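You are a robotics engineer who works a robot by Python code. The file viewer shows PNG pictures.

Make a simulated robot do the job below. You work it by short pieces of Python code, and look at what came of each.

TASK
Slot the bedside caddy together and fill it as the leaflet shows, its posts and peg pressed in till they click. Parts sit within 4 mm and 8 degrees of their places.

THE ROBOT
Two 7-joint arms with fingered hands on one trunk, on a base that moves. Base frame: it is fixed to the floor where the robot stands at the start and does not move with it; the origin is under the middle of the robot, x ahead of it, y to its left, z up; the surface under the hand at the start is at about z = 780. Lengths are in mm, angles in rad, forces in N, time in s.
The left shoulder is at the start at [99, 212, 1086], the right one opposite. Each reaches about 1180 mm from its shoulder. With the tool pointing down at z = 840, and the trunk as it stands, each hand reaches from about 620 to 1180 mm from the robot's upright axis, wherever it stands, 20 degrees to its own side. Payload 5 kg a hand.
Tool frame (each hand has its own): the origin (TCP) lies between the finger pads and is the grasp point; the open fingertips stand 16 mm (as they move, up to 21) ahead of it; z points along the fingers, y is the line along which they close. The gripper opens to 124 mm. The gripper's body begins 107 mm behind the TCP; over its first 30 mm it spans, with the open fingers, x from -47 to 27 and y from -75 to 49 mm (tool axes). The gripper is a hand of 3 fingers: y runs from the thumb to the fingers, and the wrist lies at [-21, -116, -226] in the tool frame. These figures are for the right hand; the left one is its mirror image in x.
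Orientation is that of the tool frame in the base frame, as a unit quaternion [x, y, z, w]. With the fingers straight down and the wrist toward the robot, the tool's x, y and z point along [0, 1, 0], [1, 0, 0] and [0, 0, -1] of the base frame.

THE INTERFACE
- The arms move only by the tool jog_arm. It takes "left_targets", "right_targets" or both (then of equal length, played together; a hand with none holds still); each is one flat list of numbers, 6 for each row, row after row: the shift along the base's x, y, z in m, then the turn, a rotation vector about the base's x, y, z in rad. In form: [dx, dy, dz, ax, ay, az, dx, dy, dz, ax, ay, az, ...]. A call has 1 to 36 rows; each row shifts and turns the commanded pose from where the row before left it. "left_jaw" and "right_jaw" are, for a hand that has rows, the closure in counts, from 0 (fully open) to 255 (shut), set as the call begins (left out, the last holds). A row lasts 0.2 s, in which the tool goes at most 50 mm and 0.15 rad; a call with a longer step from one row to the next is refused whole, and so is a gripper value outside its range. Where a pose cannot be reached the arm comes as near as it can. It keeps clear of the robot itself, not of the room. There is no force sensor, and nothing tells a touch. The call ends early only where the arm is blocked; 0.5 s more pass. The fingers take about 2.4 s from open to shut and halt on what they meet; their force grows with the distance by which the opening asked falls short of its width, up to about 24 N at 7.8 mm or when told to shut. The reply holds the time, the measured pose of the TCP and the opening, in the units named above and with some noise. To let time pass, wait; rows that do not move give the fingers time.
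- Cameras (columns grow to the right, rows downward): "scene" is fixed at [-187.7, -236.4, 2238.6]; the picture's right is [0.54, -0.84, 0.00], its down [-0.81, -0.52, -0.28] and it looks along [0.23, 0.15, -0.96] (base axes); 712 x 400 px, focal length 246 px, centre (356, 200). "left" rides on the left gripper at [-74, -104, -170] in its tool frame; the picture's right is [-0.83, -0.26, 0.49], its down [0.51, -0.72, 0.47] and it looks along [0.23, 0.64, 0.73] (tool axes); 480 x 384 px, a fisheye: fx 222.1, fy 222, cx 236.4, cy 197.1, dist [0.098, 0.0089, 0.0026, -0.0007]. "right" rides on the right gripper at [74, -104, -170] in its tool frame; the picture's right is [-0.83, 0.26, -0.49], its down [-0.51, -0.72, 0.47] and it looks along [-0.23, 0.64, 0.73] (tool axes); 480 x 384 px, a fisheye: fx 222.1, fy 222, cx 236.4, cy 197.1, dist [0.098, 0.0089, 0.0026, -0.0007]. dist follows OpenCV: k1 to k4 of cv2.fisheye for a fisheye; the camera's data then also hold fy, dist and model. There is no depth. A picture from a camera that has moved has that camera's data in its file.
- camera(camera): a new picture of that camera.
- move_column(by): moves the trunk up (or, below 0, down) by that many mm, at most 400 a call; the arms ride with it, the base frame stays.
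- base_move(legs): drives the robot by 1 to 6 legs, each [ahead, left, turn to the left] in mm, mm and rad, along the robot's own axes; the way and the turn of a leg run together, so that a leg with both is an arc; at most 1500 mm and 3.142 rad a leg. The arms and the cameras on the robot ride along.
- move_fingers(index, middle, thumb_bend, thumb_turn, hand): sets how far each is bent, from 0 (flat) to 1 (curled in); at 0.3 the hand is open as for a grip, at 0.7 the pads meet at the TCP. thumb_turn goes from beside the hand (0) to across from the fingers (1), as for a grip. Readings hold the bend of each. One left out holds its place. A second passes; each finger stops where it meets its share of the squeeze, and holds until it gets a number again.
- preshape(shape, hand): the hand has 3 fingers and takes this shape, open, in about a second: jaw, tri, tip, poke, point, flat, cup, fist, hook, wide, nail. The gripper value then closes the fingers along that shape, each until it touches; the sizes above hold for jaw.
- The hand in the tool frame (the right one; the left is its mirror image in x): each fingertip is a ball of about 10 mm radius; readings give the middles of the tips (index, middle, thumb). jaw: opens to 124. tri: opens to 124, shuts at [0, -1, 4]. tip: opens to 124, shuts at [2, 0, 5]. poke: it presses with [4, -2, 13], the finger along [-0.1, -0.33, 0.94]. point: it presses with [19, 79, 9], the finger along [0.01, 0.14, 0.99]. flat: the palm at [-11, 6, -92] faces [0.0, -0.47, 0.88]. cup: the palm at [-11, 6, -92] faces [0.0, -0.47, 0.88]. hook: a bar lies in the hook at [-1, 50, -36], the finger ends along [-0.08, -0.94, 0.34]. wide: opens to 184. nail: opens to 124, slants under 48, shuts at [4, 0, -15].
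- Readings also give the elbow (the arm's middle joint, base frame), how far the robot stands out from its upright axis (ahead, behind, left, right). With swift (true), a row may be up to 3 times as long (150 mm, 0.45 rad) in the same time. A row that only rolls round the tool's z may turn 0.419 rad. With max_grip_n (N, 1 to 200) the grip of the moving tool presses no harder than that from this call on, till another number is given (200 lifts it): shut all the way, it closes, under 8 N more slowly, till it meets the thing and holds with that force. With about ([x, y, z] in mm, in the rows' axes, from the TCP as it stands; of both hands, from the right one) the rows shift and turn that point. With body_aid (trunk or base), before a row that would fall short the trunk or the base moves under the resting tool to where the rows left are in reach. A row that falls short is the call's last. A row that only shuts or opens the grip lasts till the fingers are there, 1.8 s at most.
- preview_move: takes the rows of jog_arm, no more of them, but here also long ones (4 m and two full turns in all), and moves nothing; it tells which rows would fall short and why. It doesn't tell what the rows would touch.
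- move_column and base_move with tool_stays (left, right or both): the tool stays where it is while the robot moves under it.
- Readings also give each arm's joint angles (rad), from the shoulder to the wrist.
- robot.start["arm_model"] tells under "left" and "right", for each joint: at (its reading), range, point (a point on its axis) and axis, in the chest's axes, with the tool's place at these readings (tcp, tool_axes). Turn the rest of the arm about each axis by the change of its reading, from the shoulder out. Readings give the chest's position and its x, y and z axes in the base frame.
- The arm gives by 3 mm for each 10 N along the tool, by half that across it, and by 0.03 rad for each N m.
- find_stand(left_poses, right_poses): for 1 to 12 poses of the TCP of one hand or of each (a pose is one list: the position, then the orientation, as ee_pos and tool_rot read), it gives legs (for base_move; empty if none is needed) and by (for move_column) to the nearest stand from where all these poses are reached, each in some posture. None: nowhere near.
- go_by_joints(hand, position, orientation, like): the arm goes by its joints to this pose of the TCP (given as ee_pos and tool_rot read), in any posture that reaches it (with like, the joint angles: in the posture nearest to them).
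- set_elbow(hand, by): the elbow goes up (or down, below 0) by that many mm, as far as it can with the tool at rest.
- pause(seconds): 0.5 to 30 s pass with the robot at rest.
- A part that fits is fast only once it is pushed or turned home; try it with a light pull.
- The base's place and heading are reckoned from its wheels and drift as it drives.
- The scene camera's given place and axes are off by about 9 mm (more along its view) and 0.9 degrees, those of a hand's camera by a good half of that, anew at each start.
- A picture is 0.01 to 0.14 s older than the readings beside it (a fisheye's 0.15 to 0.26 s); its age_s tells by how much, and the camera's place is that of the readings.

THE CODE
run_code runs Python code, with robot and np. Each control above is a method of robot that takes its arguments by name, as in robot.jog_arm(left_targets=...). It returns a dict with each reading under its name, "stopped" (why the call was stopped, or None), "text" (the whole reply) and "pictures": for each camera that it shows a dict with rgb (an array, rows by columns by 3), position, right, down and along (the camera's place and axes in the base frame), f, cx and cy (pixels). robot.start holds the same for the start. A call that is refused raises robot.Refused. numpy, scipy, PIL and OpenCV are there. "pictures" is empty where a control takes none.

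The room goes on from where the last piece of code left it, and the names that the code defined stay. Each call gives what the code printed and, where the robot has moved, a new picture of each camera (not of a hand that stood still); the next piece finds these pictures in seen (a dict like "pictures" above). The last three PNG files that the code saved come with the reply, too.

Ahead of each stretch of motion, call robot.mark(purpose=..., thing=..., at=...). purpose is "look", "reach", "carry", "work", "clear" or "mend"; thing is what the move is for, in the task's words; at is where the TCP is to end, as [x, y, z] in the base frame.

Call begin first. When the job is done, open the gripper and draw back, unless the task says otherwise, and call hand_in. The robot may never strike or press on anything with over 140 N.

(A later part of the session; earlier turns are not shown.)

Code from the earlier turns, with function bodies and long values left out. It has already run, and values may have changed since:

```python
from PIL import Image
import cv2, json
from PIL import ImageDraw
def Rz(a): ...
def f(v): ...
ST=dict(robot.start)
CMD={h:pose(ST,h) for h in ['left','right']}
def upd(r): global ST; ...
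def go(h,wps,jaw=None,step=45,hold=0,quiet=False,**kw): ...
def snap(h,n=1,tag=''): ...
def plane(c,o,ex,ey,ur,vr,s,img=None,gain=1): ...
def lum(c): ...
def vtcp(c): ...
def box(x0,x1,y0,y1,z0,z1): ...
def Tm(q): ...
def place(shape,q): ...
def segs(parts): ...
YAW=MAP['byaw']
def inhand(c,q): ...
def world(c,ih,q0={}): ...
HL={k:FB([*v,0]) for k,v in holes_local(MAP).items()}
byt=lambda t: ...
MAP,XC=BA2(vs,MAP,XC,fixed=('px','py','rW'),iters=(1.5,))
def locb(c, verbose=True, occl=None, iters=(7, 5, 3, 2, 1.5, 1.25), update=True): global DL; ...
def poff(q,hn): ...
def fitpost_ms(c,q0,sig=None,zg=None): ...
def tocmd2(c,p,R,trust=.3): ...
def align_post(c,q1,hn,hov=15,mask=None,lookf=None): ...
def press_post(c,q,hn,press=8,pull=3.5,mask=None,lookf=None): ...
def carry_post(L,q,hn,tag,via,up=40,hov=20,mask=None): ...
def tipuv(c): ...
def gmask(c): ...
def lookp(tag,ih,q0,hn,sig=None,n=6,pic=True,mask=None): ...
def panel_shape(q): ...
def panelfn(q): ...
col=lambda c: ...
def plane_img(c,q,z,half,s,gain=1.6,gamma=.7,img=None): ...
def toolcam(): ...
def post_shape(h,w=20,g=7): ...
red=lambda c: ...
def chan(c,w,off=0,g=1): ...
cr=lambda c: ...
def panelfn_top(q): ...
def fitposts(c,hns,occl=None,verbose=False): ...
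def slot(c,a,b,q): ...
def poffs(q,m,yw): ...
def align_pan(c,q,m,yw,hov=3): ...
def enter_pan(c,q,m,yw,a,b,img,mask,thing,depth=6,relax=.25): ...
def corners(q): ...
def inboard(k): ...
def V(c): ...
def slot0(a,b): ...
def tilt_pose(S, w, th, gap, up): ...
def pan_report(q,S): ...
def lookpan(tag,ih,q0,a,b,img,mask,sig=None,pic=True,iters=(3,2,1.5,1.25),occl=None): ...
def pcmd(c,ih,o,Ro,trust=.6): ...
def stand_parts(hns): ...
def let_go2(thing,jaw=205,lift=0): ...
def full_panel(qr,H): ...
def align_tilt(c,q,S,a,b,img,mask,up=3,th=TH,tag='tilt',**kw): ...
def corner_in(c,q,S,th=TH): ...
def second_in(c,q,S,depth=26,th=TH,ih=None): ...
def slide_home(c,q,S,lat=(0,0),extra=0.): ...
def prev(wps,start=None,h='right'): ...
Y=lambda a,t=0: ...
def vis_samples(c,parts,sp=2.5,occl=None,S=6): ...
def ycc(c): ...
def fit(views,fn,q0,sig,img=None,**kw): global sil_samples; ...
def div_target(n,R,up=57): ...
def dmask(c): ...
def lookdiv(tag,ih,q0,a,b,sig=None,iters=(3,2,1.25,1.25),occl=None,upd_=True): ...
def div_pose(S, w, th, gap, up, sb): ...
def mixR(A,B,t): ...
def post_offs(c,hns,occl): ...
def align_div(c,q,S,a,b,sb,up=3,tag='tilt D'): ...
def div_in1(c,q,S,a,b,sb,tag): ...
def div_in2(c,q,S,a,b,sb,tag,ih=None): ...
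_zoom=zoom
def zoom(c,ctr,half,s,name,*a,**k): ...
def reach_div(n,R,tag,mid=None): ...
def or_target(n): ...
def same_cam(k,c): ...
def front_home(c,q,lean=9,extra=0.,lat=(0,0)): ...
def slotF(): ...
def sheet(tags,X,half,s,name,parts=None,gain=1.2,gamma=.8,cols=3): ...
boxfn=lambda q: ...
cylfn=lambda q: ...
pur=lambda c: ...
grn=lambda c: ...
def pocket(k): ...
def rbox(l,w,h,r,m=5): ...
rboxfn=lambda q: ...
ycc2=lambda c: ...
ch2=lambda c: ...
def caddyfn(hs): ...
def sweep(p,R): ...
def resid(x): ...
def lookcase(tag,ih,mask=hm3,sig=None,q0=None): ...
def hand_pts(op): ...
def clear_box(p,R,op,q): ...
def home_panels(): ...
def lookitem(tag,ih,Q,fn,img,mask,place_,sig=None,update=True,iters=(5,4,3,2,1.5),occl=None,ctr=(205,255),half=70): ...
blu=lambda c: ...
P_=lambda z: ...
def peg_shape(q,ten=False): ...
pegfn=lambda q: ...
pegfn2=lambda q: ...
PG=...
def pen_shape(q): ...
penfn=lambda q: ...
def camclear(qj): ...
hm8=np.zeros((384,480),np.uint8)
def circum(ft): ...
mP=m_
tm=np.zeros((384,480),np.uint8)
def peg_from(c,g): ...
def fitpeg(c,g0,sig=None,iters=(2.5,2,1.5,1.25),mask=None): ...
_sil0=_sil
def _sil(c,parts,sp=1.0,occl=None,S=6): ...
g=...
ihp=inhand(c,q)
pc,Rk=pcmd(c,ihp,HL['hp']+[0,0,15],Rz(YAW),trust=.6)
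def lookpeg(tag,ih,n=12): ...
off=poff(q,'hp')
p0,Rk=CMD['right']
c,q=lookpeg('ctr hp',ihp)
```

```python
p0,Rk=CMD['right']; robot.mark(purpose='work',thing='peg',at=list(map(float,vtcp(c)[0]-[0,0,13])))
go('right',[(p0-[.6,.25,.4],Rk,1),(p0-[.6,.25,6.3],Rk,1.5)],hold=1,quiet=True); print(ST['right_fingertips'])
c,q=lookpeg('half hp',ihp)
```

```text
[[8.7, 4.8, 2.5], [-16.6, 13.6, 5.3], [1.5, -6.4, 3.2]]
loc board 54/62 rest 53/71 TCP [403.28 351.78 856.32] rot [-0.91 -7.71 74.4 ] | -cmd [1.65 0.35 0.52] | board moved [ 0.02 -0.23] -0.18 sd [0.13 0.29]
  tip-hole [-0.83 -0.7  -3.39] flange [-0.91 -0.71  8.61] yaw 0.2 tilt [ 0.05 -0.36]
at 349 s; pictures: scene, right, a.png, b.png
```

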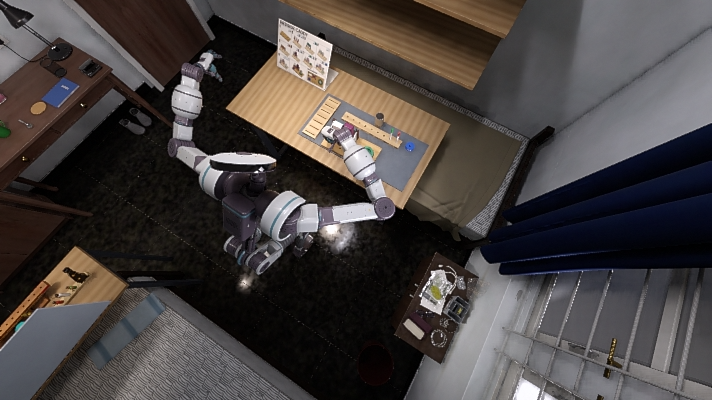

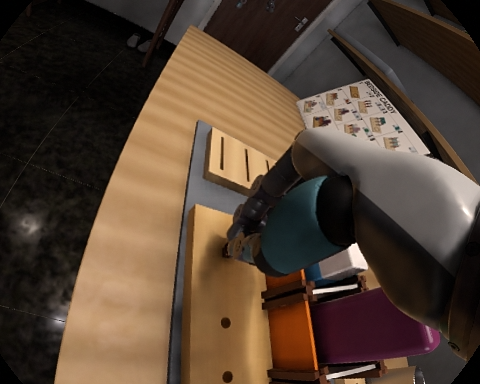

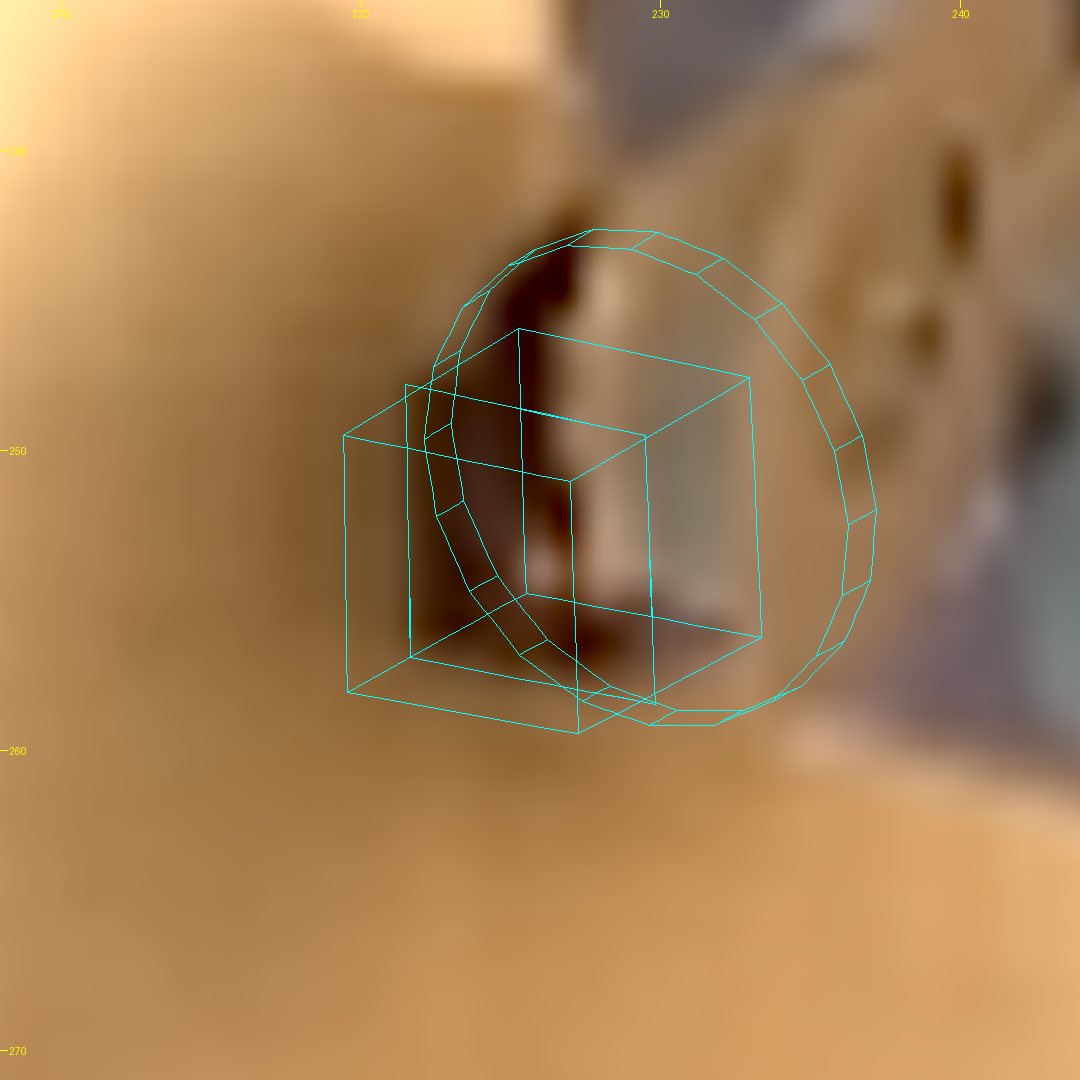

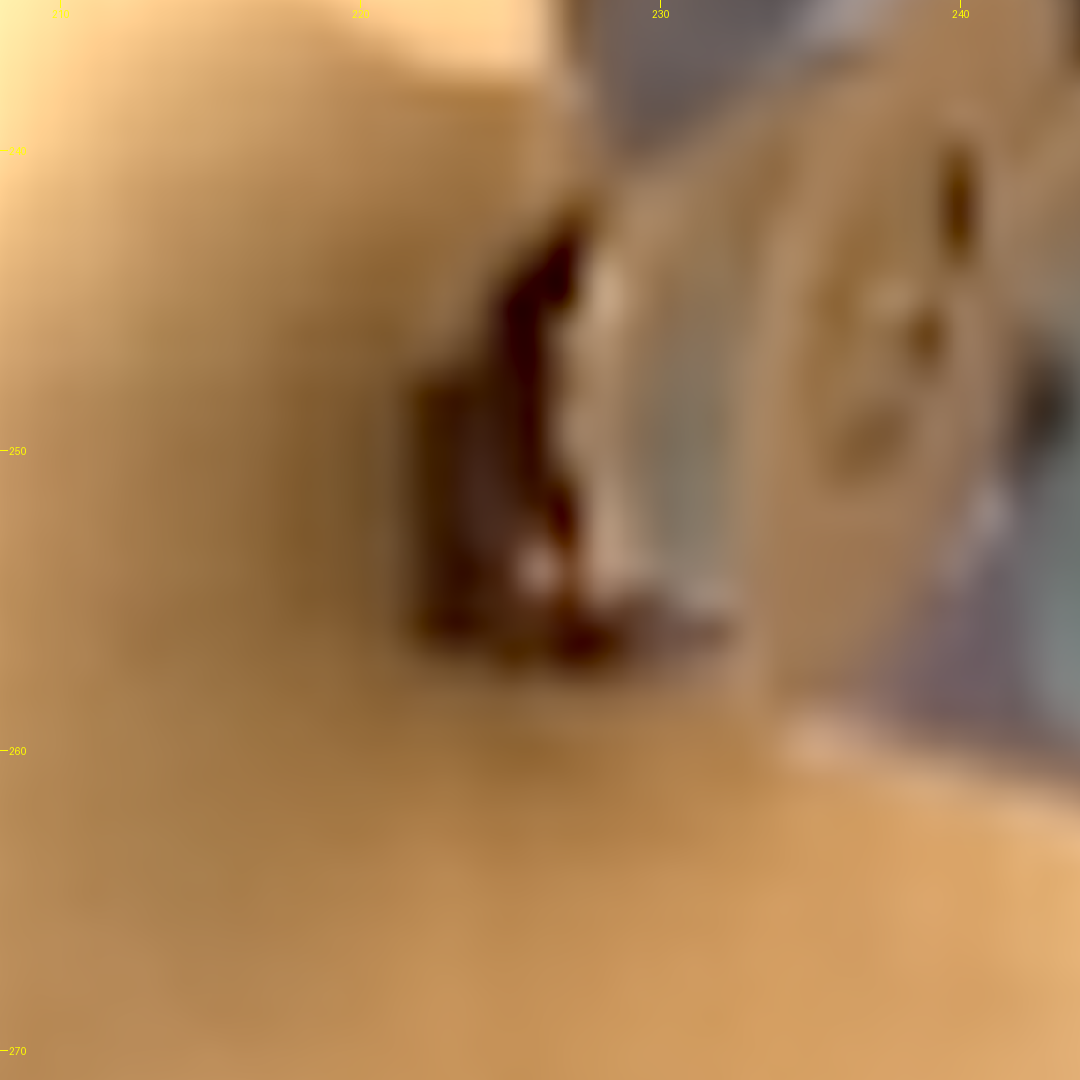

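```python
def g_from(c,q):
    p,R=vtcp(c); o=R.T@(np.array([q['x'],q['y'],q['z']])-p); up=R.T@Tm(q)[:,2]; L=(3.5-o[2])/up[2]; P_=o+up*L
    return dict(px=P_[0],py=P_[1],tx=-up[0]/up[2],ty=-up[1]/up[2],L=L,yaw=q['yaw'],tl=12)
g0=g_from(c,q); print(g0)
for dL in (0,-2,-3.5):
    g=fitpeg(c,dict(g0,L=g0['L']+dL),sig=dict(px=.4,py=.4,tx=.05,ty=.05,L=3.,yaw=.1)); q2=peg_from(c,g); tip=np.array([q2['x'],q2['y'],q2['z']])-Tm(q2)[:,2]*12
    print('  tip-hole',Rz(-YAW)@(tip-HL['hp']),'yaw',round(np.degrees(g['yaw']-YAW),1),'tilt',np.degrees([q2['ax'],q2['ay']]))
ims=[]
for t in ('aside hp','low hp','ctr hp','half hp'):
    k=byt(t); b=k['board']; o=np.array([b[0],b[1],MAP['bz']])+Rz(b[2])@[MAP['gx'],MAP['gy'],0]
    im=plane(V(k),o,Rz(b[2])@[0,-1,0],Rz(b[2])@[1,0,0],(-12,12),(-12,12),22,gain=2.2); I=Image.fromarray(im); d=ImageDraw.Draw(I); d.rectangle([(12-5.3)*22,(12-5.3)*22,(12+5.3)*22,(12+5.3)*22],outline=(0,255,255)); d.text((5,5),t,fill=(255,0,0)); ims.append(np.array(I))
Image.fromarray(np.vstack([np.hstack(ims[:2]),np.hstack(ims[2:])])).save('b.png')
zoom(V(c),(226,253),18,30,'a.png',1.8,.7,segs=segs([pegfn2(q2)[i] for i in(0,3)]))
```

```text
{'px': np.float64(-4.464804733340866), 'py': np.float64(6.14563922102749), 'tx': np.float64(-0.08218663712878428), 'ty': np.float64(0.08866665242694992), 'L': np.float64(31.689019027273122), 'yaw': np.float64(0.062162620797428646), 'tl': 12}
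px=-4.37(0.25) py=6.19(0.33) tx=-0.04(0.01) ty=0.02(0.01) L=31.25(0.64) yaw=2.11(1.76) | n [41] med [0.15]
  tip-hole [ 1.57  1.46 -2.82] yaw -1.3 tilt [ 2.94 -3.55]
px=-4.44(0.25) py=6.10(0.33) tx=-0.05(0.01) ty=0.03(0.01) L=30.88(0.63) yaw=2.44(1.67) | n [42] med [0.16]
  tip-hole [ 1.36  1.29 -2.46] yaw -1.0 tilt [ 2.87 -3.24]
px=-4.51(0.25) py=6.00(0.33) tx=-0.05(0.01) ty=0.03(0.01) L=30.52(0.63) yaw=2.45(1.71) | n [44] med [0.15]
  tip-hole [ 1.09  1.17 -2.12] yaw -1.0 tilt [ 2.86 -2.86]
at 349 s; pictures: b.png, a.png
```

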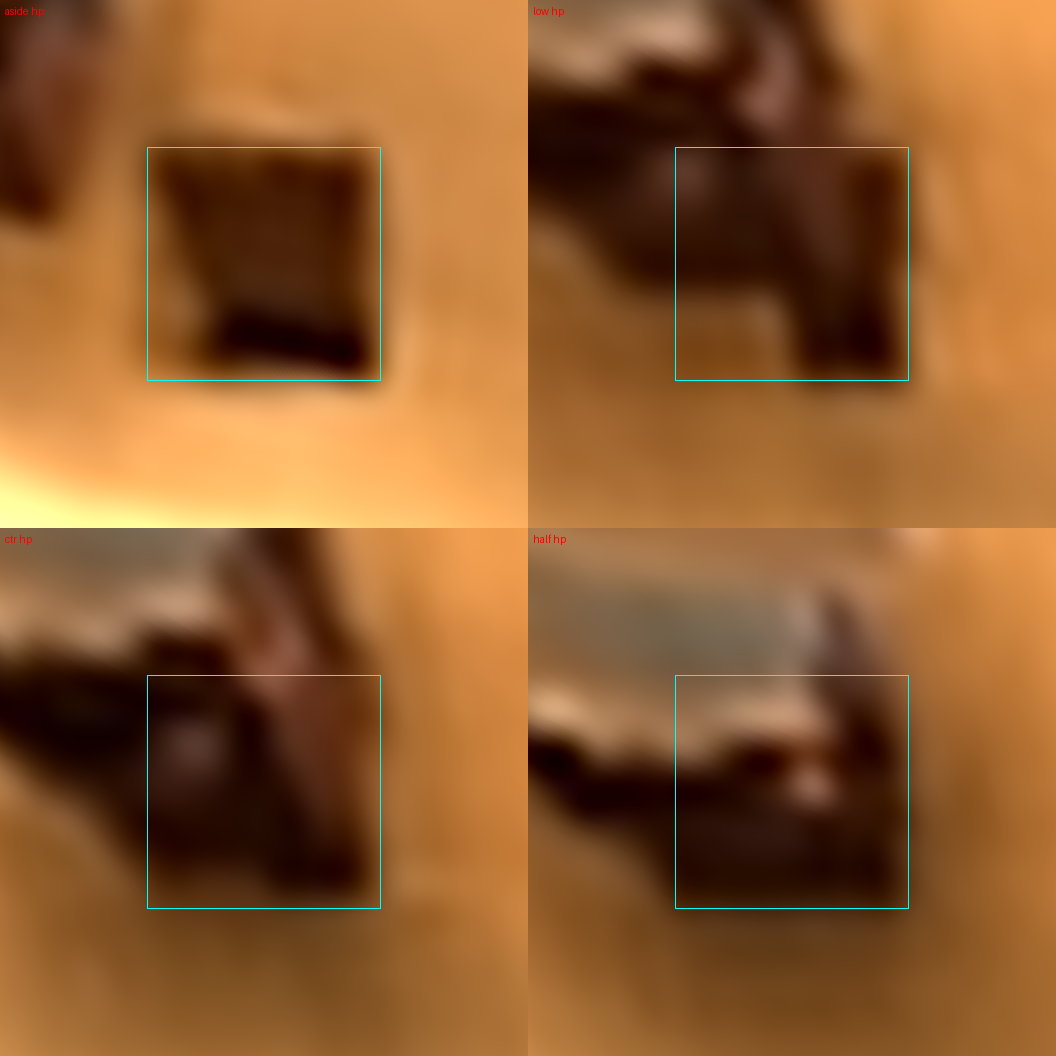

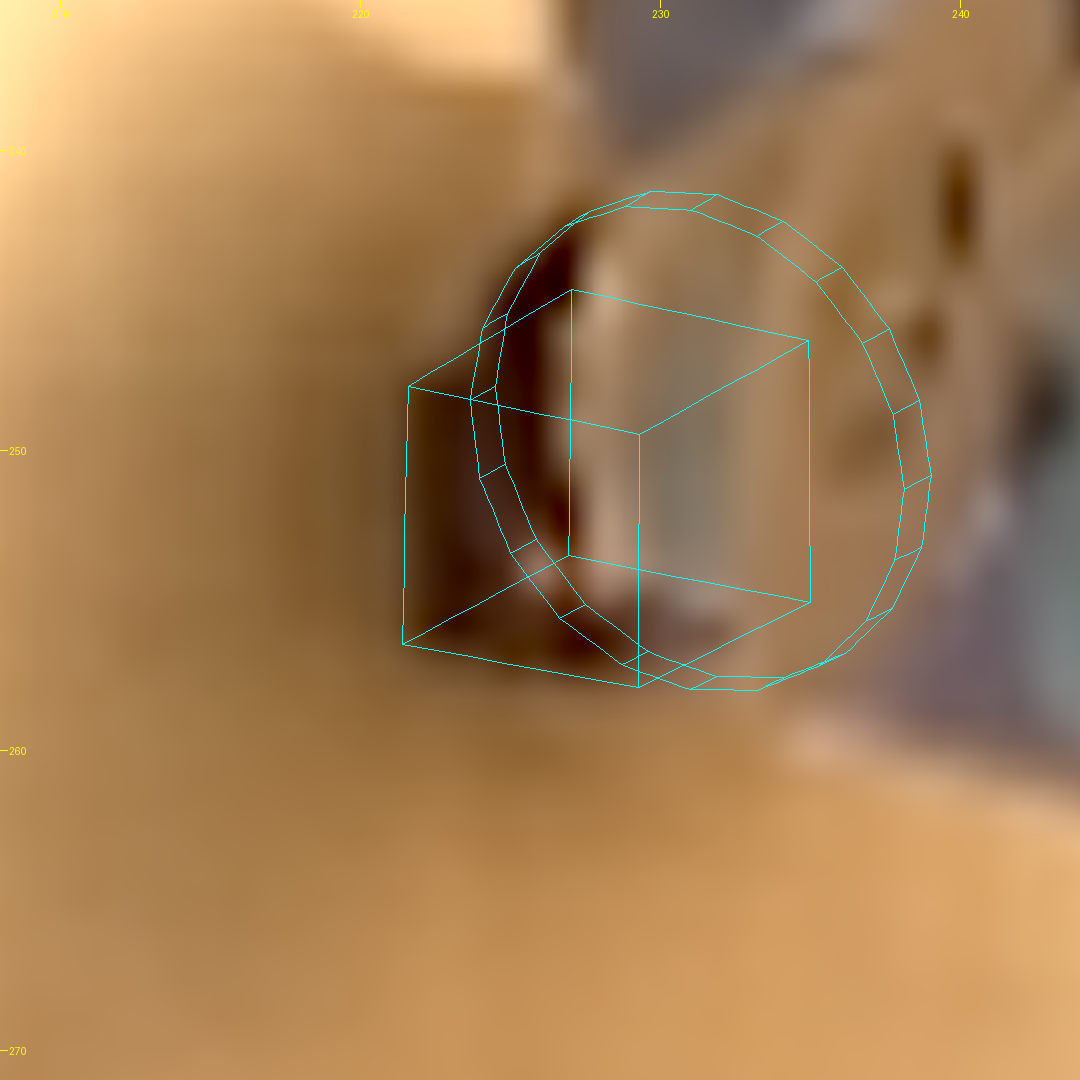

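```python
p0,Rk=CMD['right']; pv_=np.array([-4.5,6,3.5]); 
def tw(a,d):
    Q=Rz(np.radians(a))@Rk; return p0+Rk@pv_-Q@pv_+np.array(d,float),Q
go('right',[(*tw(0,[.9,.7,0]),1),(*tw(2.5,[.9,.7,-.3]),),(*tw(5,[.9,.7,-.6]),),(*tw(0,[.9,.7,-.9]),),(*tw(-4,[.9,.7,-1.2]),),(*tw(-4,[.9,.7,-1.4]),),(*tw(0,[.9,.7,-1.8]),)],hold=1,quiet=True); print(ST['right_fingertips'])
c,q=lookpeg('half2 hp',ihp)
g=fitpeg(c,g_from(c,q),sig=dict(px=.4,py=.4,tx=.05,ty=.05,L=3.,yaw=.1))
```

```text
[[8.7, 4.8, 2.5], [-16.6, 13.6, 5.3], [1.5, -6.4, 3.2]]
loc board 53/59 rest 55/68 TCP [405.44 353.97 853.87] rot [-0.84 -7.88 74.59] | -cmd [ 2.91  1.84 -0.12] | board moved [0.17 0.15] 0.08 sd [0.14 0.27]
  tip-hole [ 1.39  1.55 -5.81] flange [1.3  1.51 6.19] yaw 0.3 tilt [ 0.19 -0.45]
px=-4.19(0.25) py=6.18(0.33) tx=-0.06(0.01) ty=0.07(0.01) L=31.00(0.67) yaw=0.66(1.85) | n [46] med [0.21]
at 351 s; pictures: scene, a.png, b.png
```

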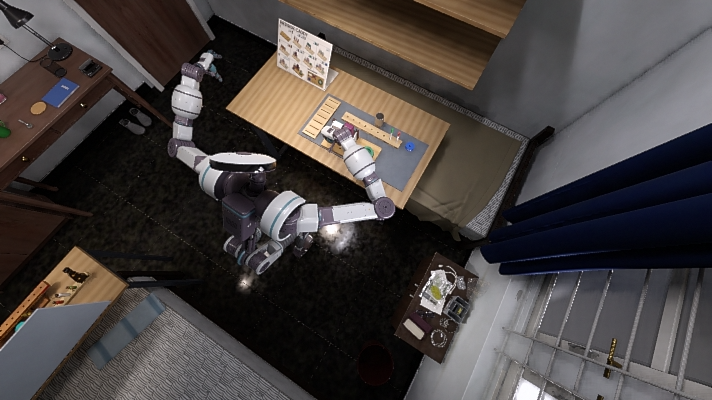

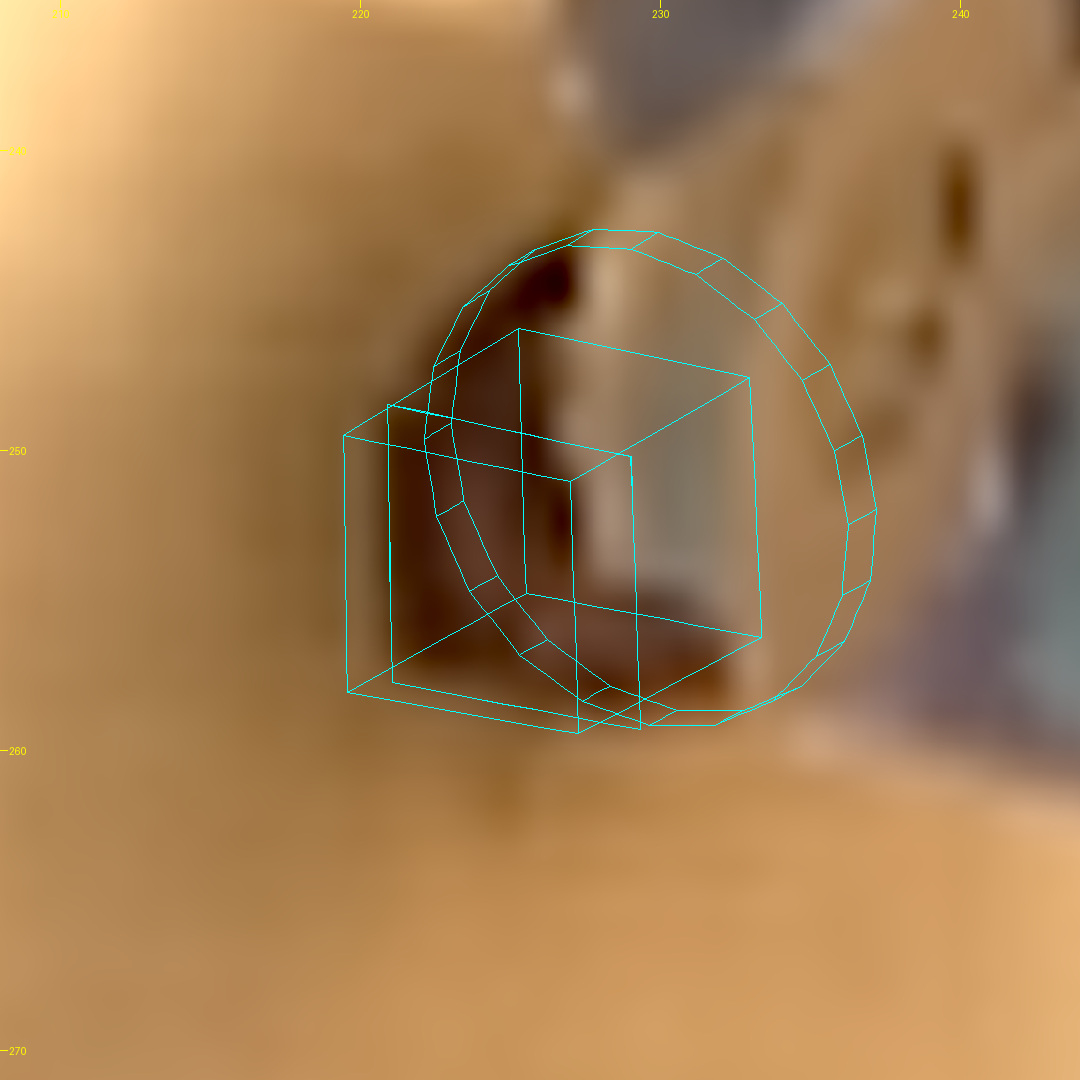

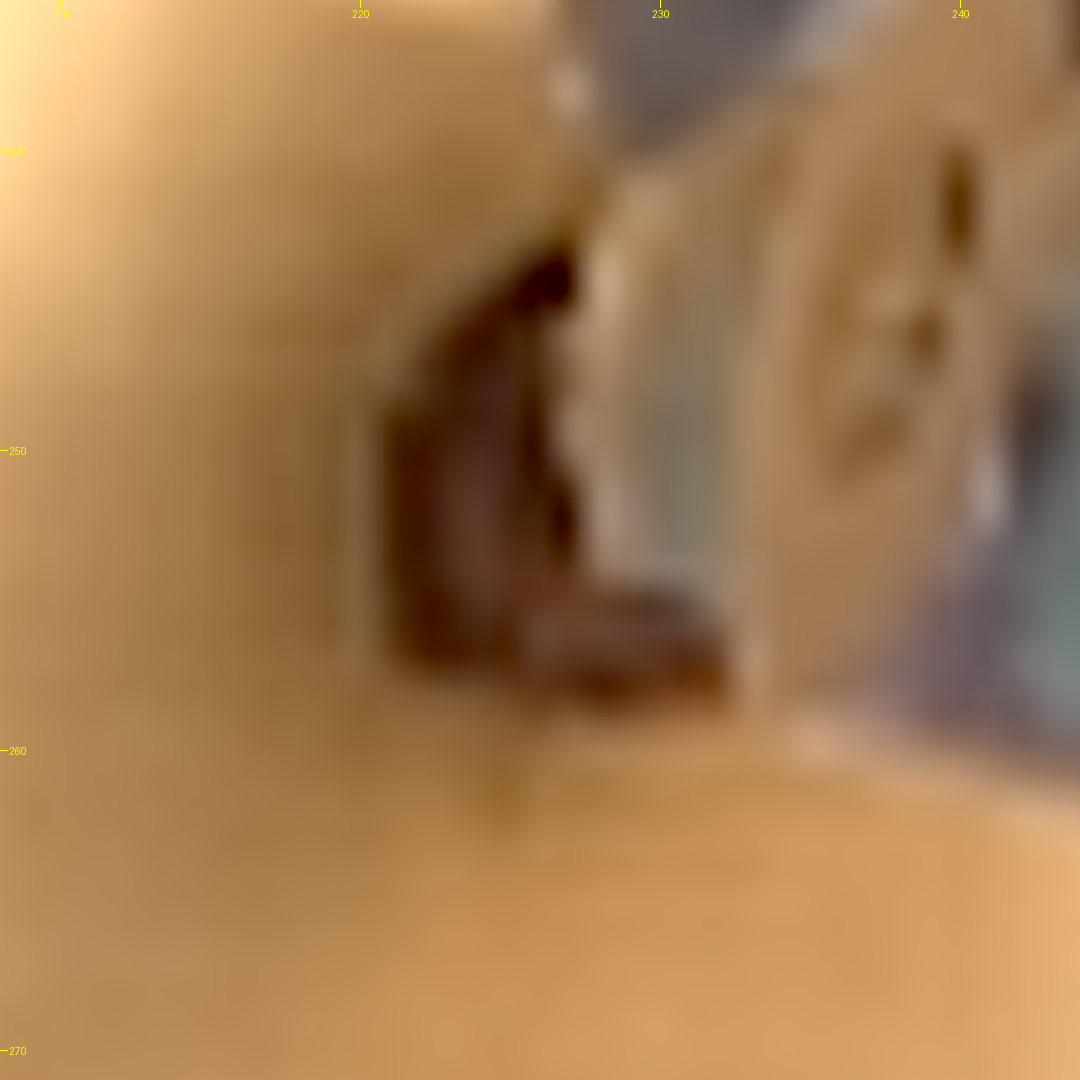

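```python
p0,Rk=CMD['right']
go('right',[(p0-[.7,.8,3],Rk,3),(p0-[.7,.8,16.5],Rk,2.8)],hold=1,quiet=True,jaw=255,max_grip_n=20); print(ST['right_fingertips'])
def seated(c):
    qs=dict(PG,x=HL['hp'][0],y=HL['hp'][1],z=HL['hp'][2],yaw=YAW,ax=0,ay=0)
    zoom(V(c),(229,251),18,30,'a.png',1.8,.7,segs=segs(pegfn(qs)[:1]))
    return fit([c],pegfn,qs,dict(x=.15,y=.15,z=4),img=lum,thr=3,iters=(3,2,1.5),mask=tm)['z']-HL['hp'][2]
c,q=lookpeg('press hp',ihp); print('flange above board',seated(c))
```

```text
[[9.5, 4.7, 2.7], [-16.0, 10.3, 4.8], [2.2, -5.7, 2.1]]
loc board 41/55 rest 51/70 TCP [405.89 353.5  843.15] rot [ 0.01 -7.65 74.66] | -cmd [4.06 2.16 5.66] | board moved [0.28 0.07] 0.02 sd [0.16 0.23]
  tip-hole [  1.08   1.43 -16.55] flange [ 1.12  1.29 -4.55] yaw 0.4 tilt [0.68 0.19]
x=410.80(0.13) y=357.66(0.13) z=817.97(0.29) | n [22] med [0.42]
flange above board 4.476787654530995
at 353 s; pictures: scene, right, b.png, a.png
```

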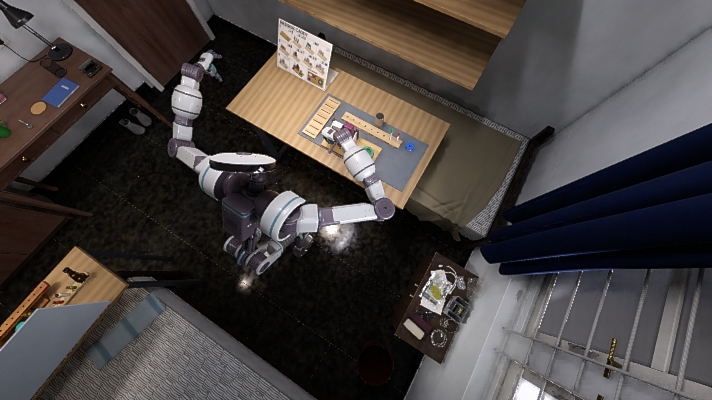

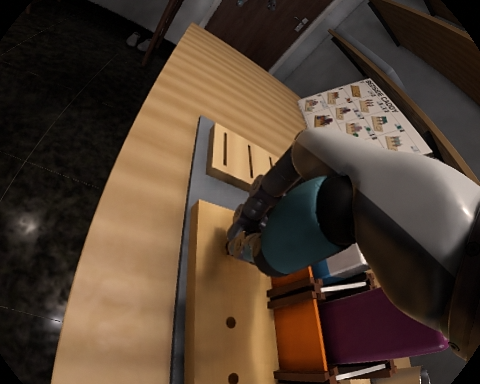

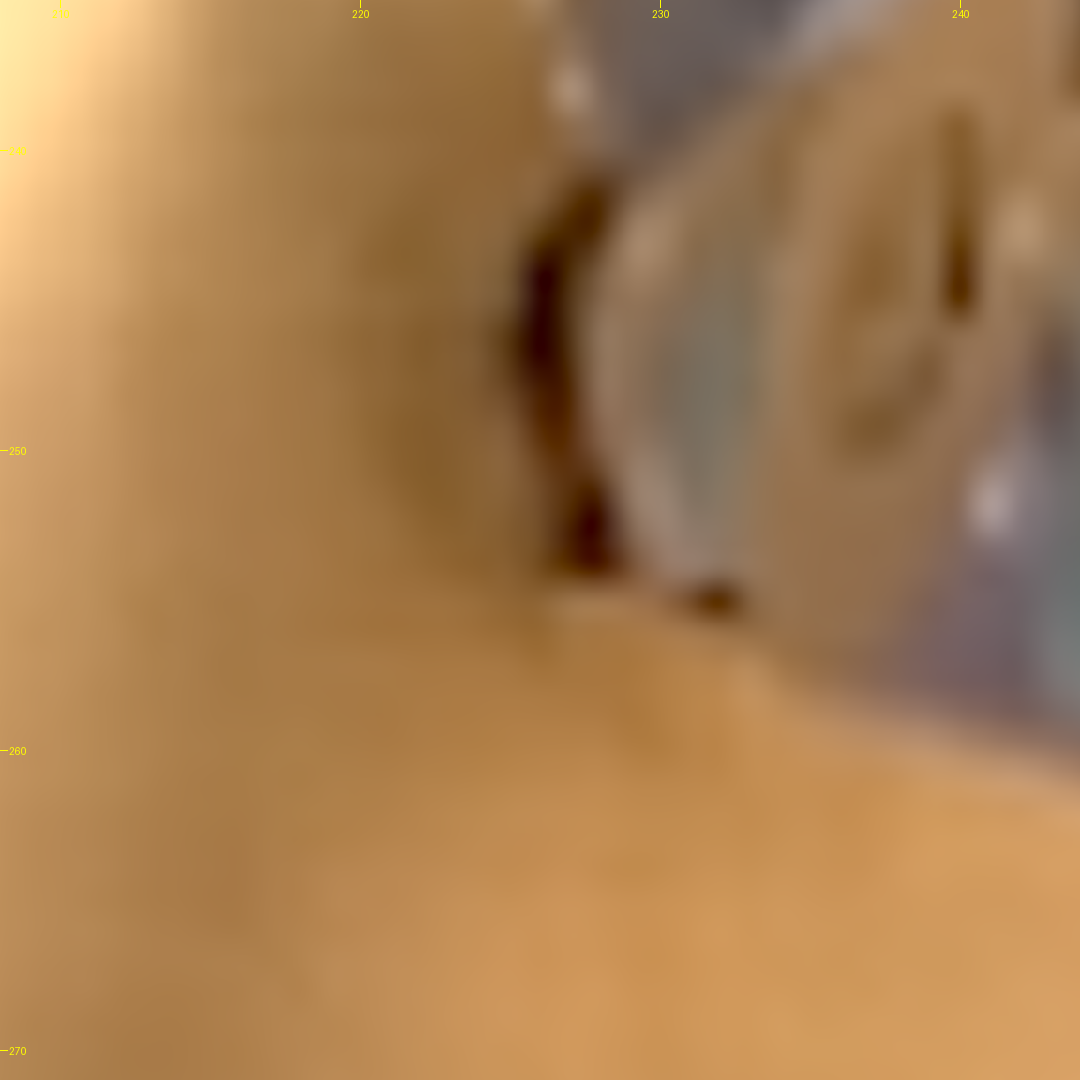

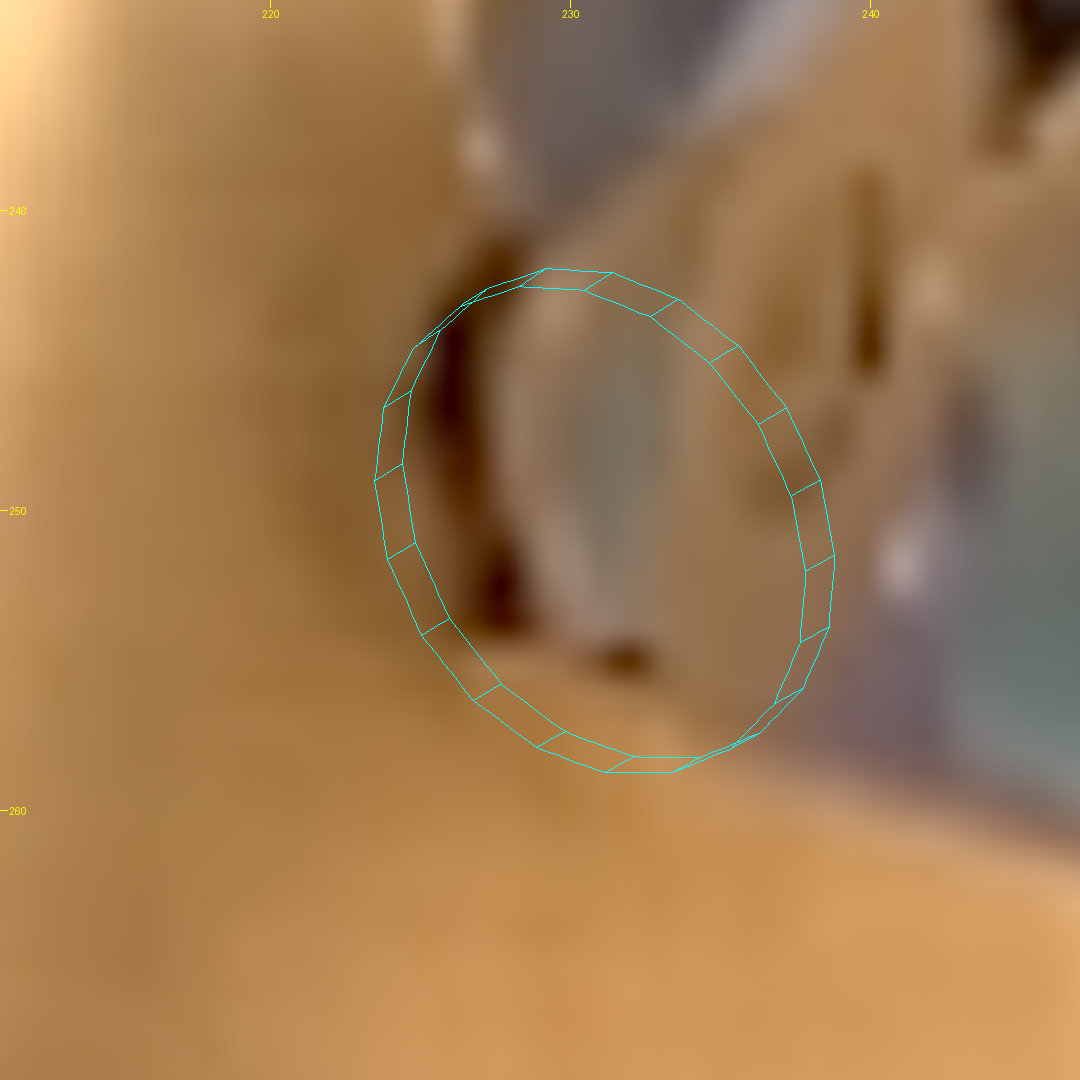

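```python
p0,Rk=CMD['right']
go('right',[(p0-[1.4,1.5,.5],Rk,1.2),(p0-[1.8,1.7,7],Rk,2.2)],hold=1,quiet=True,jaw=255,max_grip_n=24); print(ST['right_fingertips'])
c,q=lookpeg('press2 hp',ihp); print('flange above board',seated(c))
```

```text
[[10.2, 5.2, 2.9], [-15.0, 3.9, 1.5], [0.9, -3.0, 0.8]]
loc board 41/46 rest 52/74 TCP [404.4  350.27 836.07] rot [-0.93 -7.73 74.46] | -cmd [4.37 0.63 5.57] | board moved [-0.02  0.31] 0.04 sd [0.13 0.25]
  tip-hole [  0.18  -2.61 -23.63] flange [  0.1   -2.62 -11.63] yaw 0.1 tilt [ 0.04 -0.38]
x=410.73(0.14) y=357.90(0.13) z=807.74(0.33) | n [19] med [0.33]
flange above board -5.7502029332697475
at 355 s; pictures: scene, right, b.png, a.png
```

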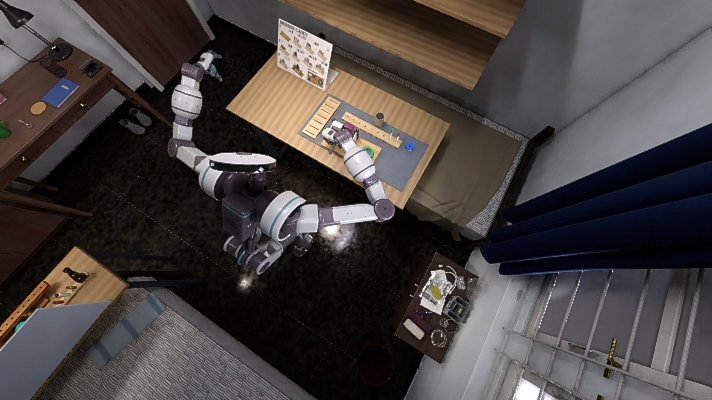

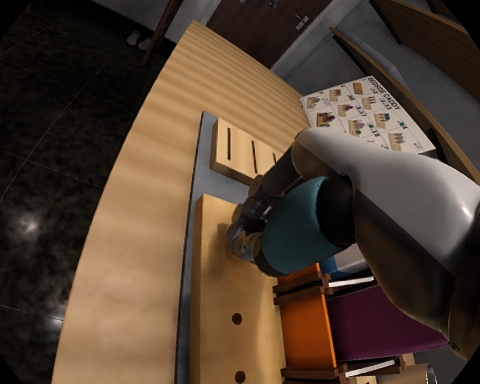

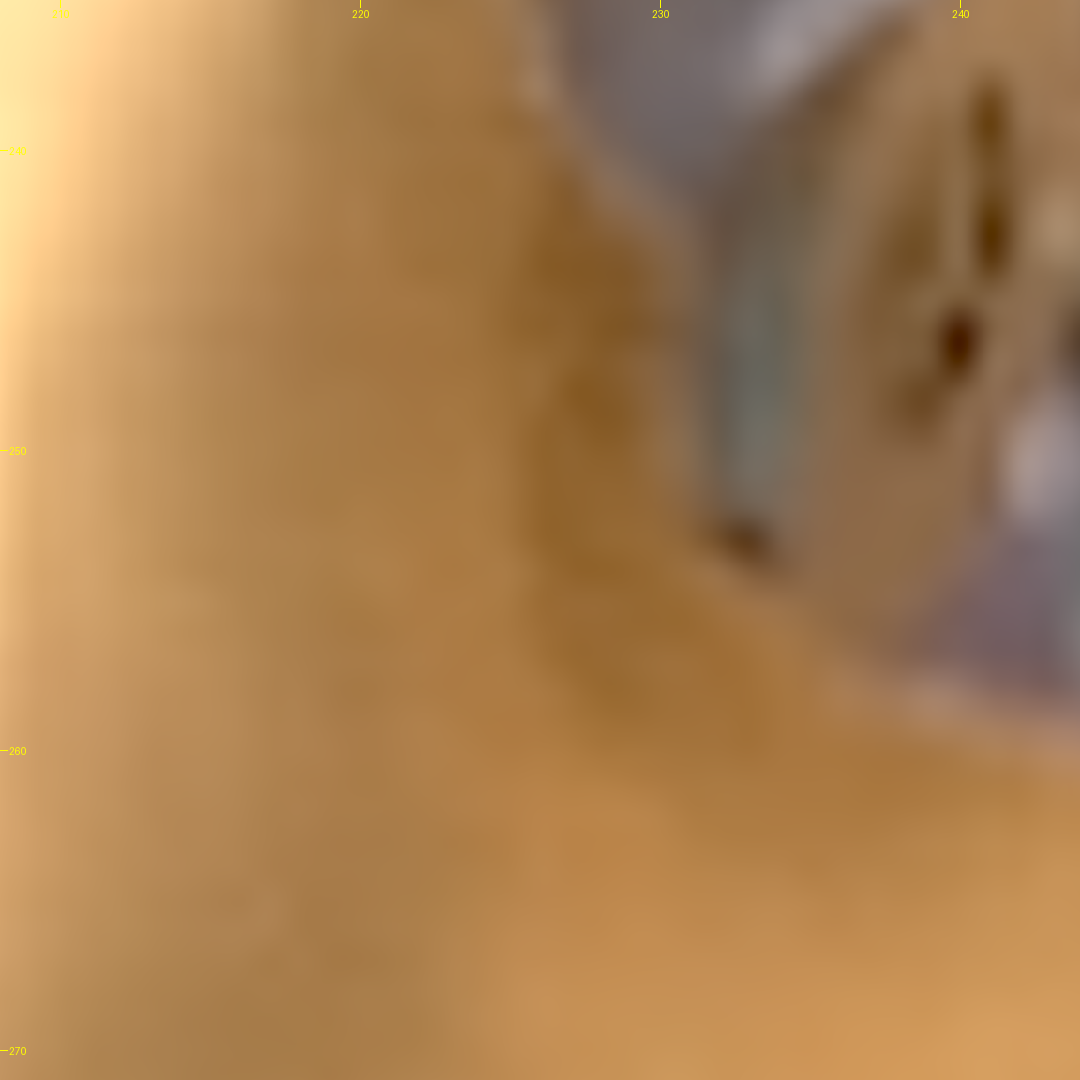

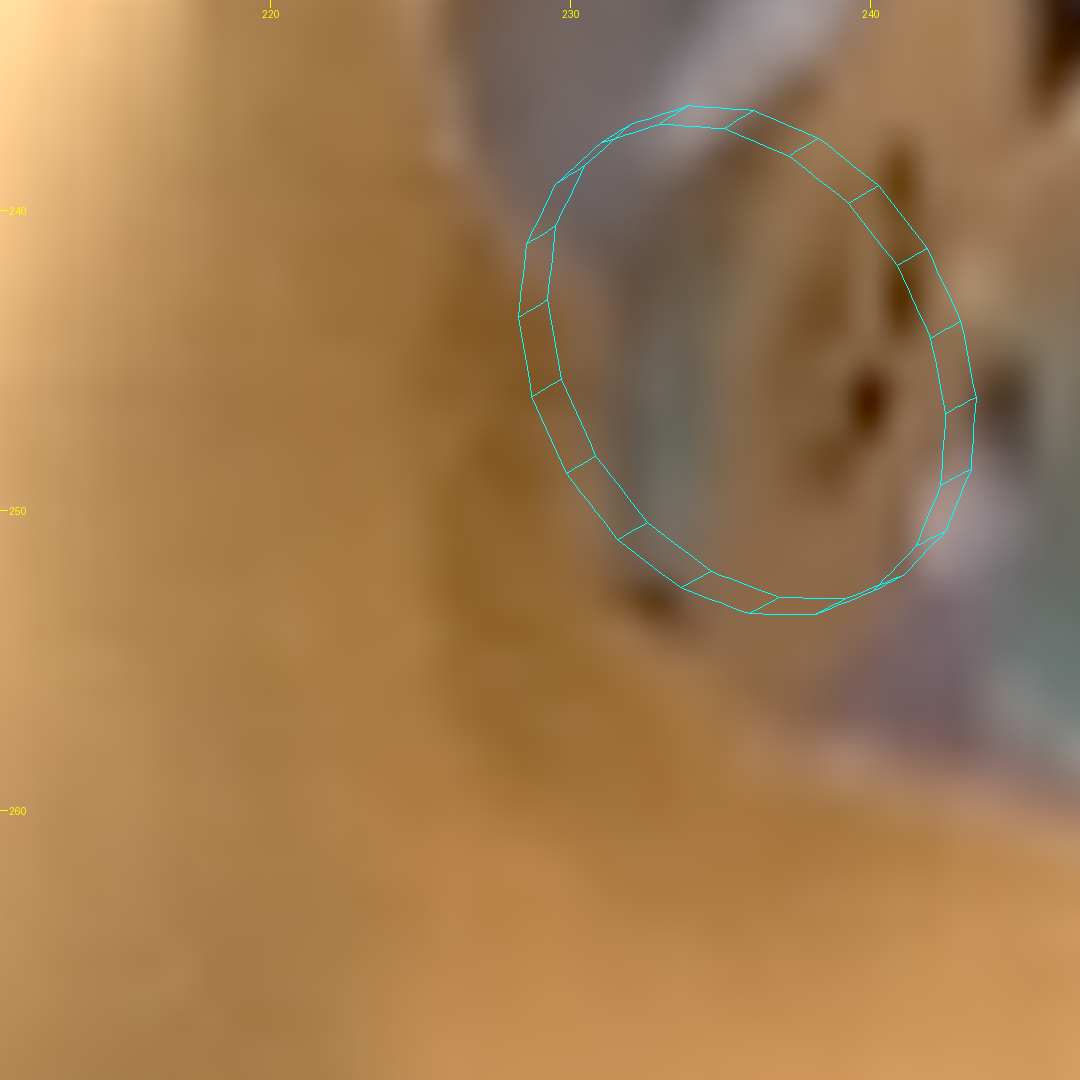

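```python
ims=[np.array(_zoom(V(byt(t)),(250,232),36,7.4,None,2.2,.7)) for t in ('aside hp','half2 hp','press hp','press2 hp')]
Image.fromarray(np.vstack([np.hstack(ims[:2]),np.hstack(ims[2:])])).save('a.png')
sc=snap('scene',8,'sc peg'); _zoom(sc,(332,140),22,22,'b.png',1.1,.8); print(ST['right_bend'],ST['right_opening'],circum(ST['right_fingertips']))
p,R=vtcp(c); print('hole in tool',R.T@(HL['hp']-p),'axis at tips',R.T@(HL['hp']+[0,0,20]-p)); print([p+R@np.array(t)-HL['hp'] for t in ST['right_fingertips']])
```

```text
[0.71, 0.72, 0.73, 1.0] 0.1 (array([-2.71, 10.46]), np.float64(13.936706685706202))
hole in tool [-2.1   6.9  23.58] axis at tips [-3.85  8.71  3.74]
[array([-14.49,   0.35,  19.28]), array([ 9.19, -7.76, 22.76]), array([ -7.94, -10.17,  21.44])]
at 355 s; pictures: a.png, b.png
```

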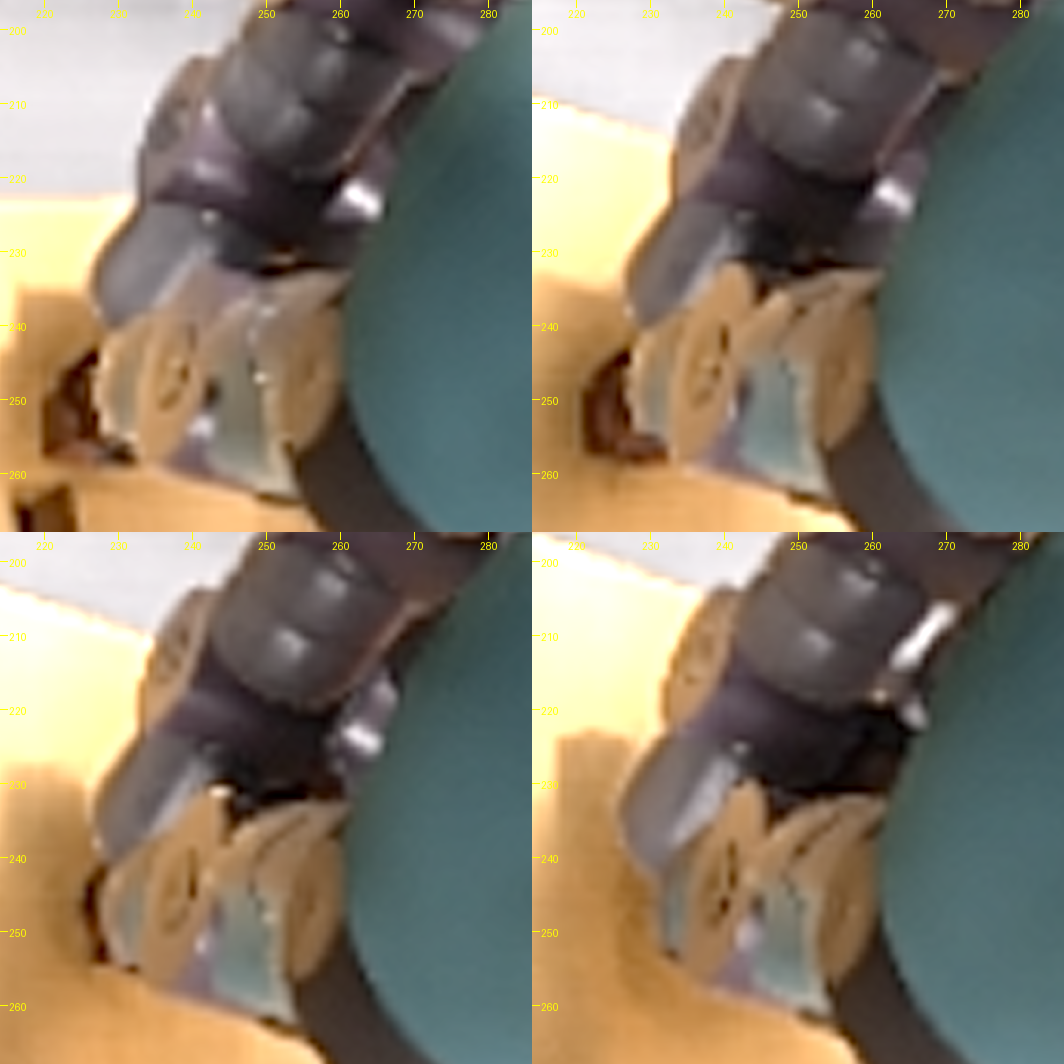

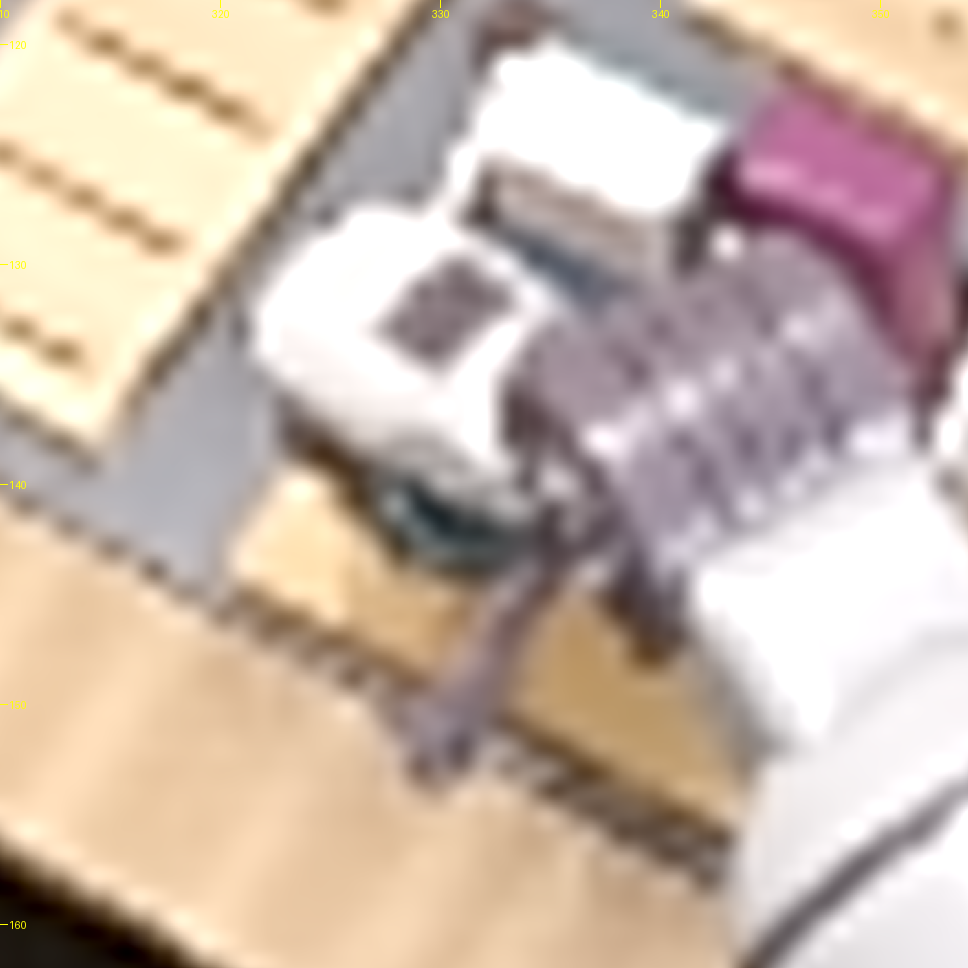

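```python
p0,Rk=CMD['right']; robot.mark(purpose='mend',thing='peg',at=list(map(float,vtcp(c)[0])))
go('right',[(p0+[1.5,0,4.2],None,2.2)],hold=1,quiet=True)
upd(robot.move_fingers(middle=.58,thumb_bend=.58,hand='right')); print(ST['right_bend'],ST['right_fingertips'])
c=snap('right',10,'free1 hp'); c['cmd']=CMD['right']; c['mask']=hm8; locb(c,iters=(4,3,2,1.5,1.25))
qs=dict(PG,x=HL['hp'][0],y=HL['hp'][1],z=HL['hp'][2],yaw=YAW,ax=0,ay=0)
zoom(V(c),(243,238),28,19,'a.png',2.2,.7,segs=segs(pegfn(qs)))
zoom(V(c),(243,238),28,19,'b.png',2.2,.7)
```

```text
[0.75, 0.59, 0.6, 1.0] [[8.5, -7.3, -1.7], [-15.7, 26.9, 5.4], [-5.1, -29.3, 3.3]]
loc board 41/43 rest 48/65 TCP [404.61 351.27 834.01] rot [-0.99 -7.47 74.6 ] | -cmd [ 3.08  1.64 -0.68] | board moved [ 0.01 -0.27] 0.02 sd [0.13 0.31]
at 357 s; pictures: scene, right, a.png, b.png
```

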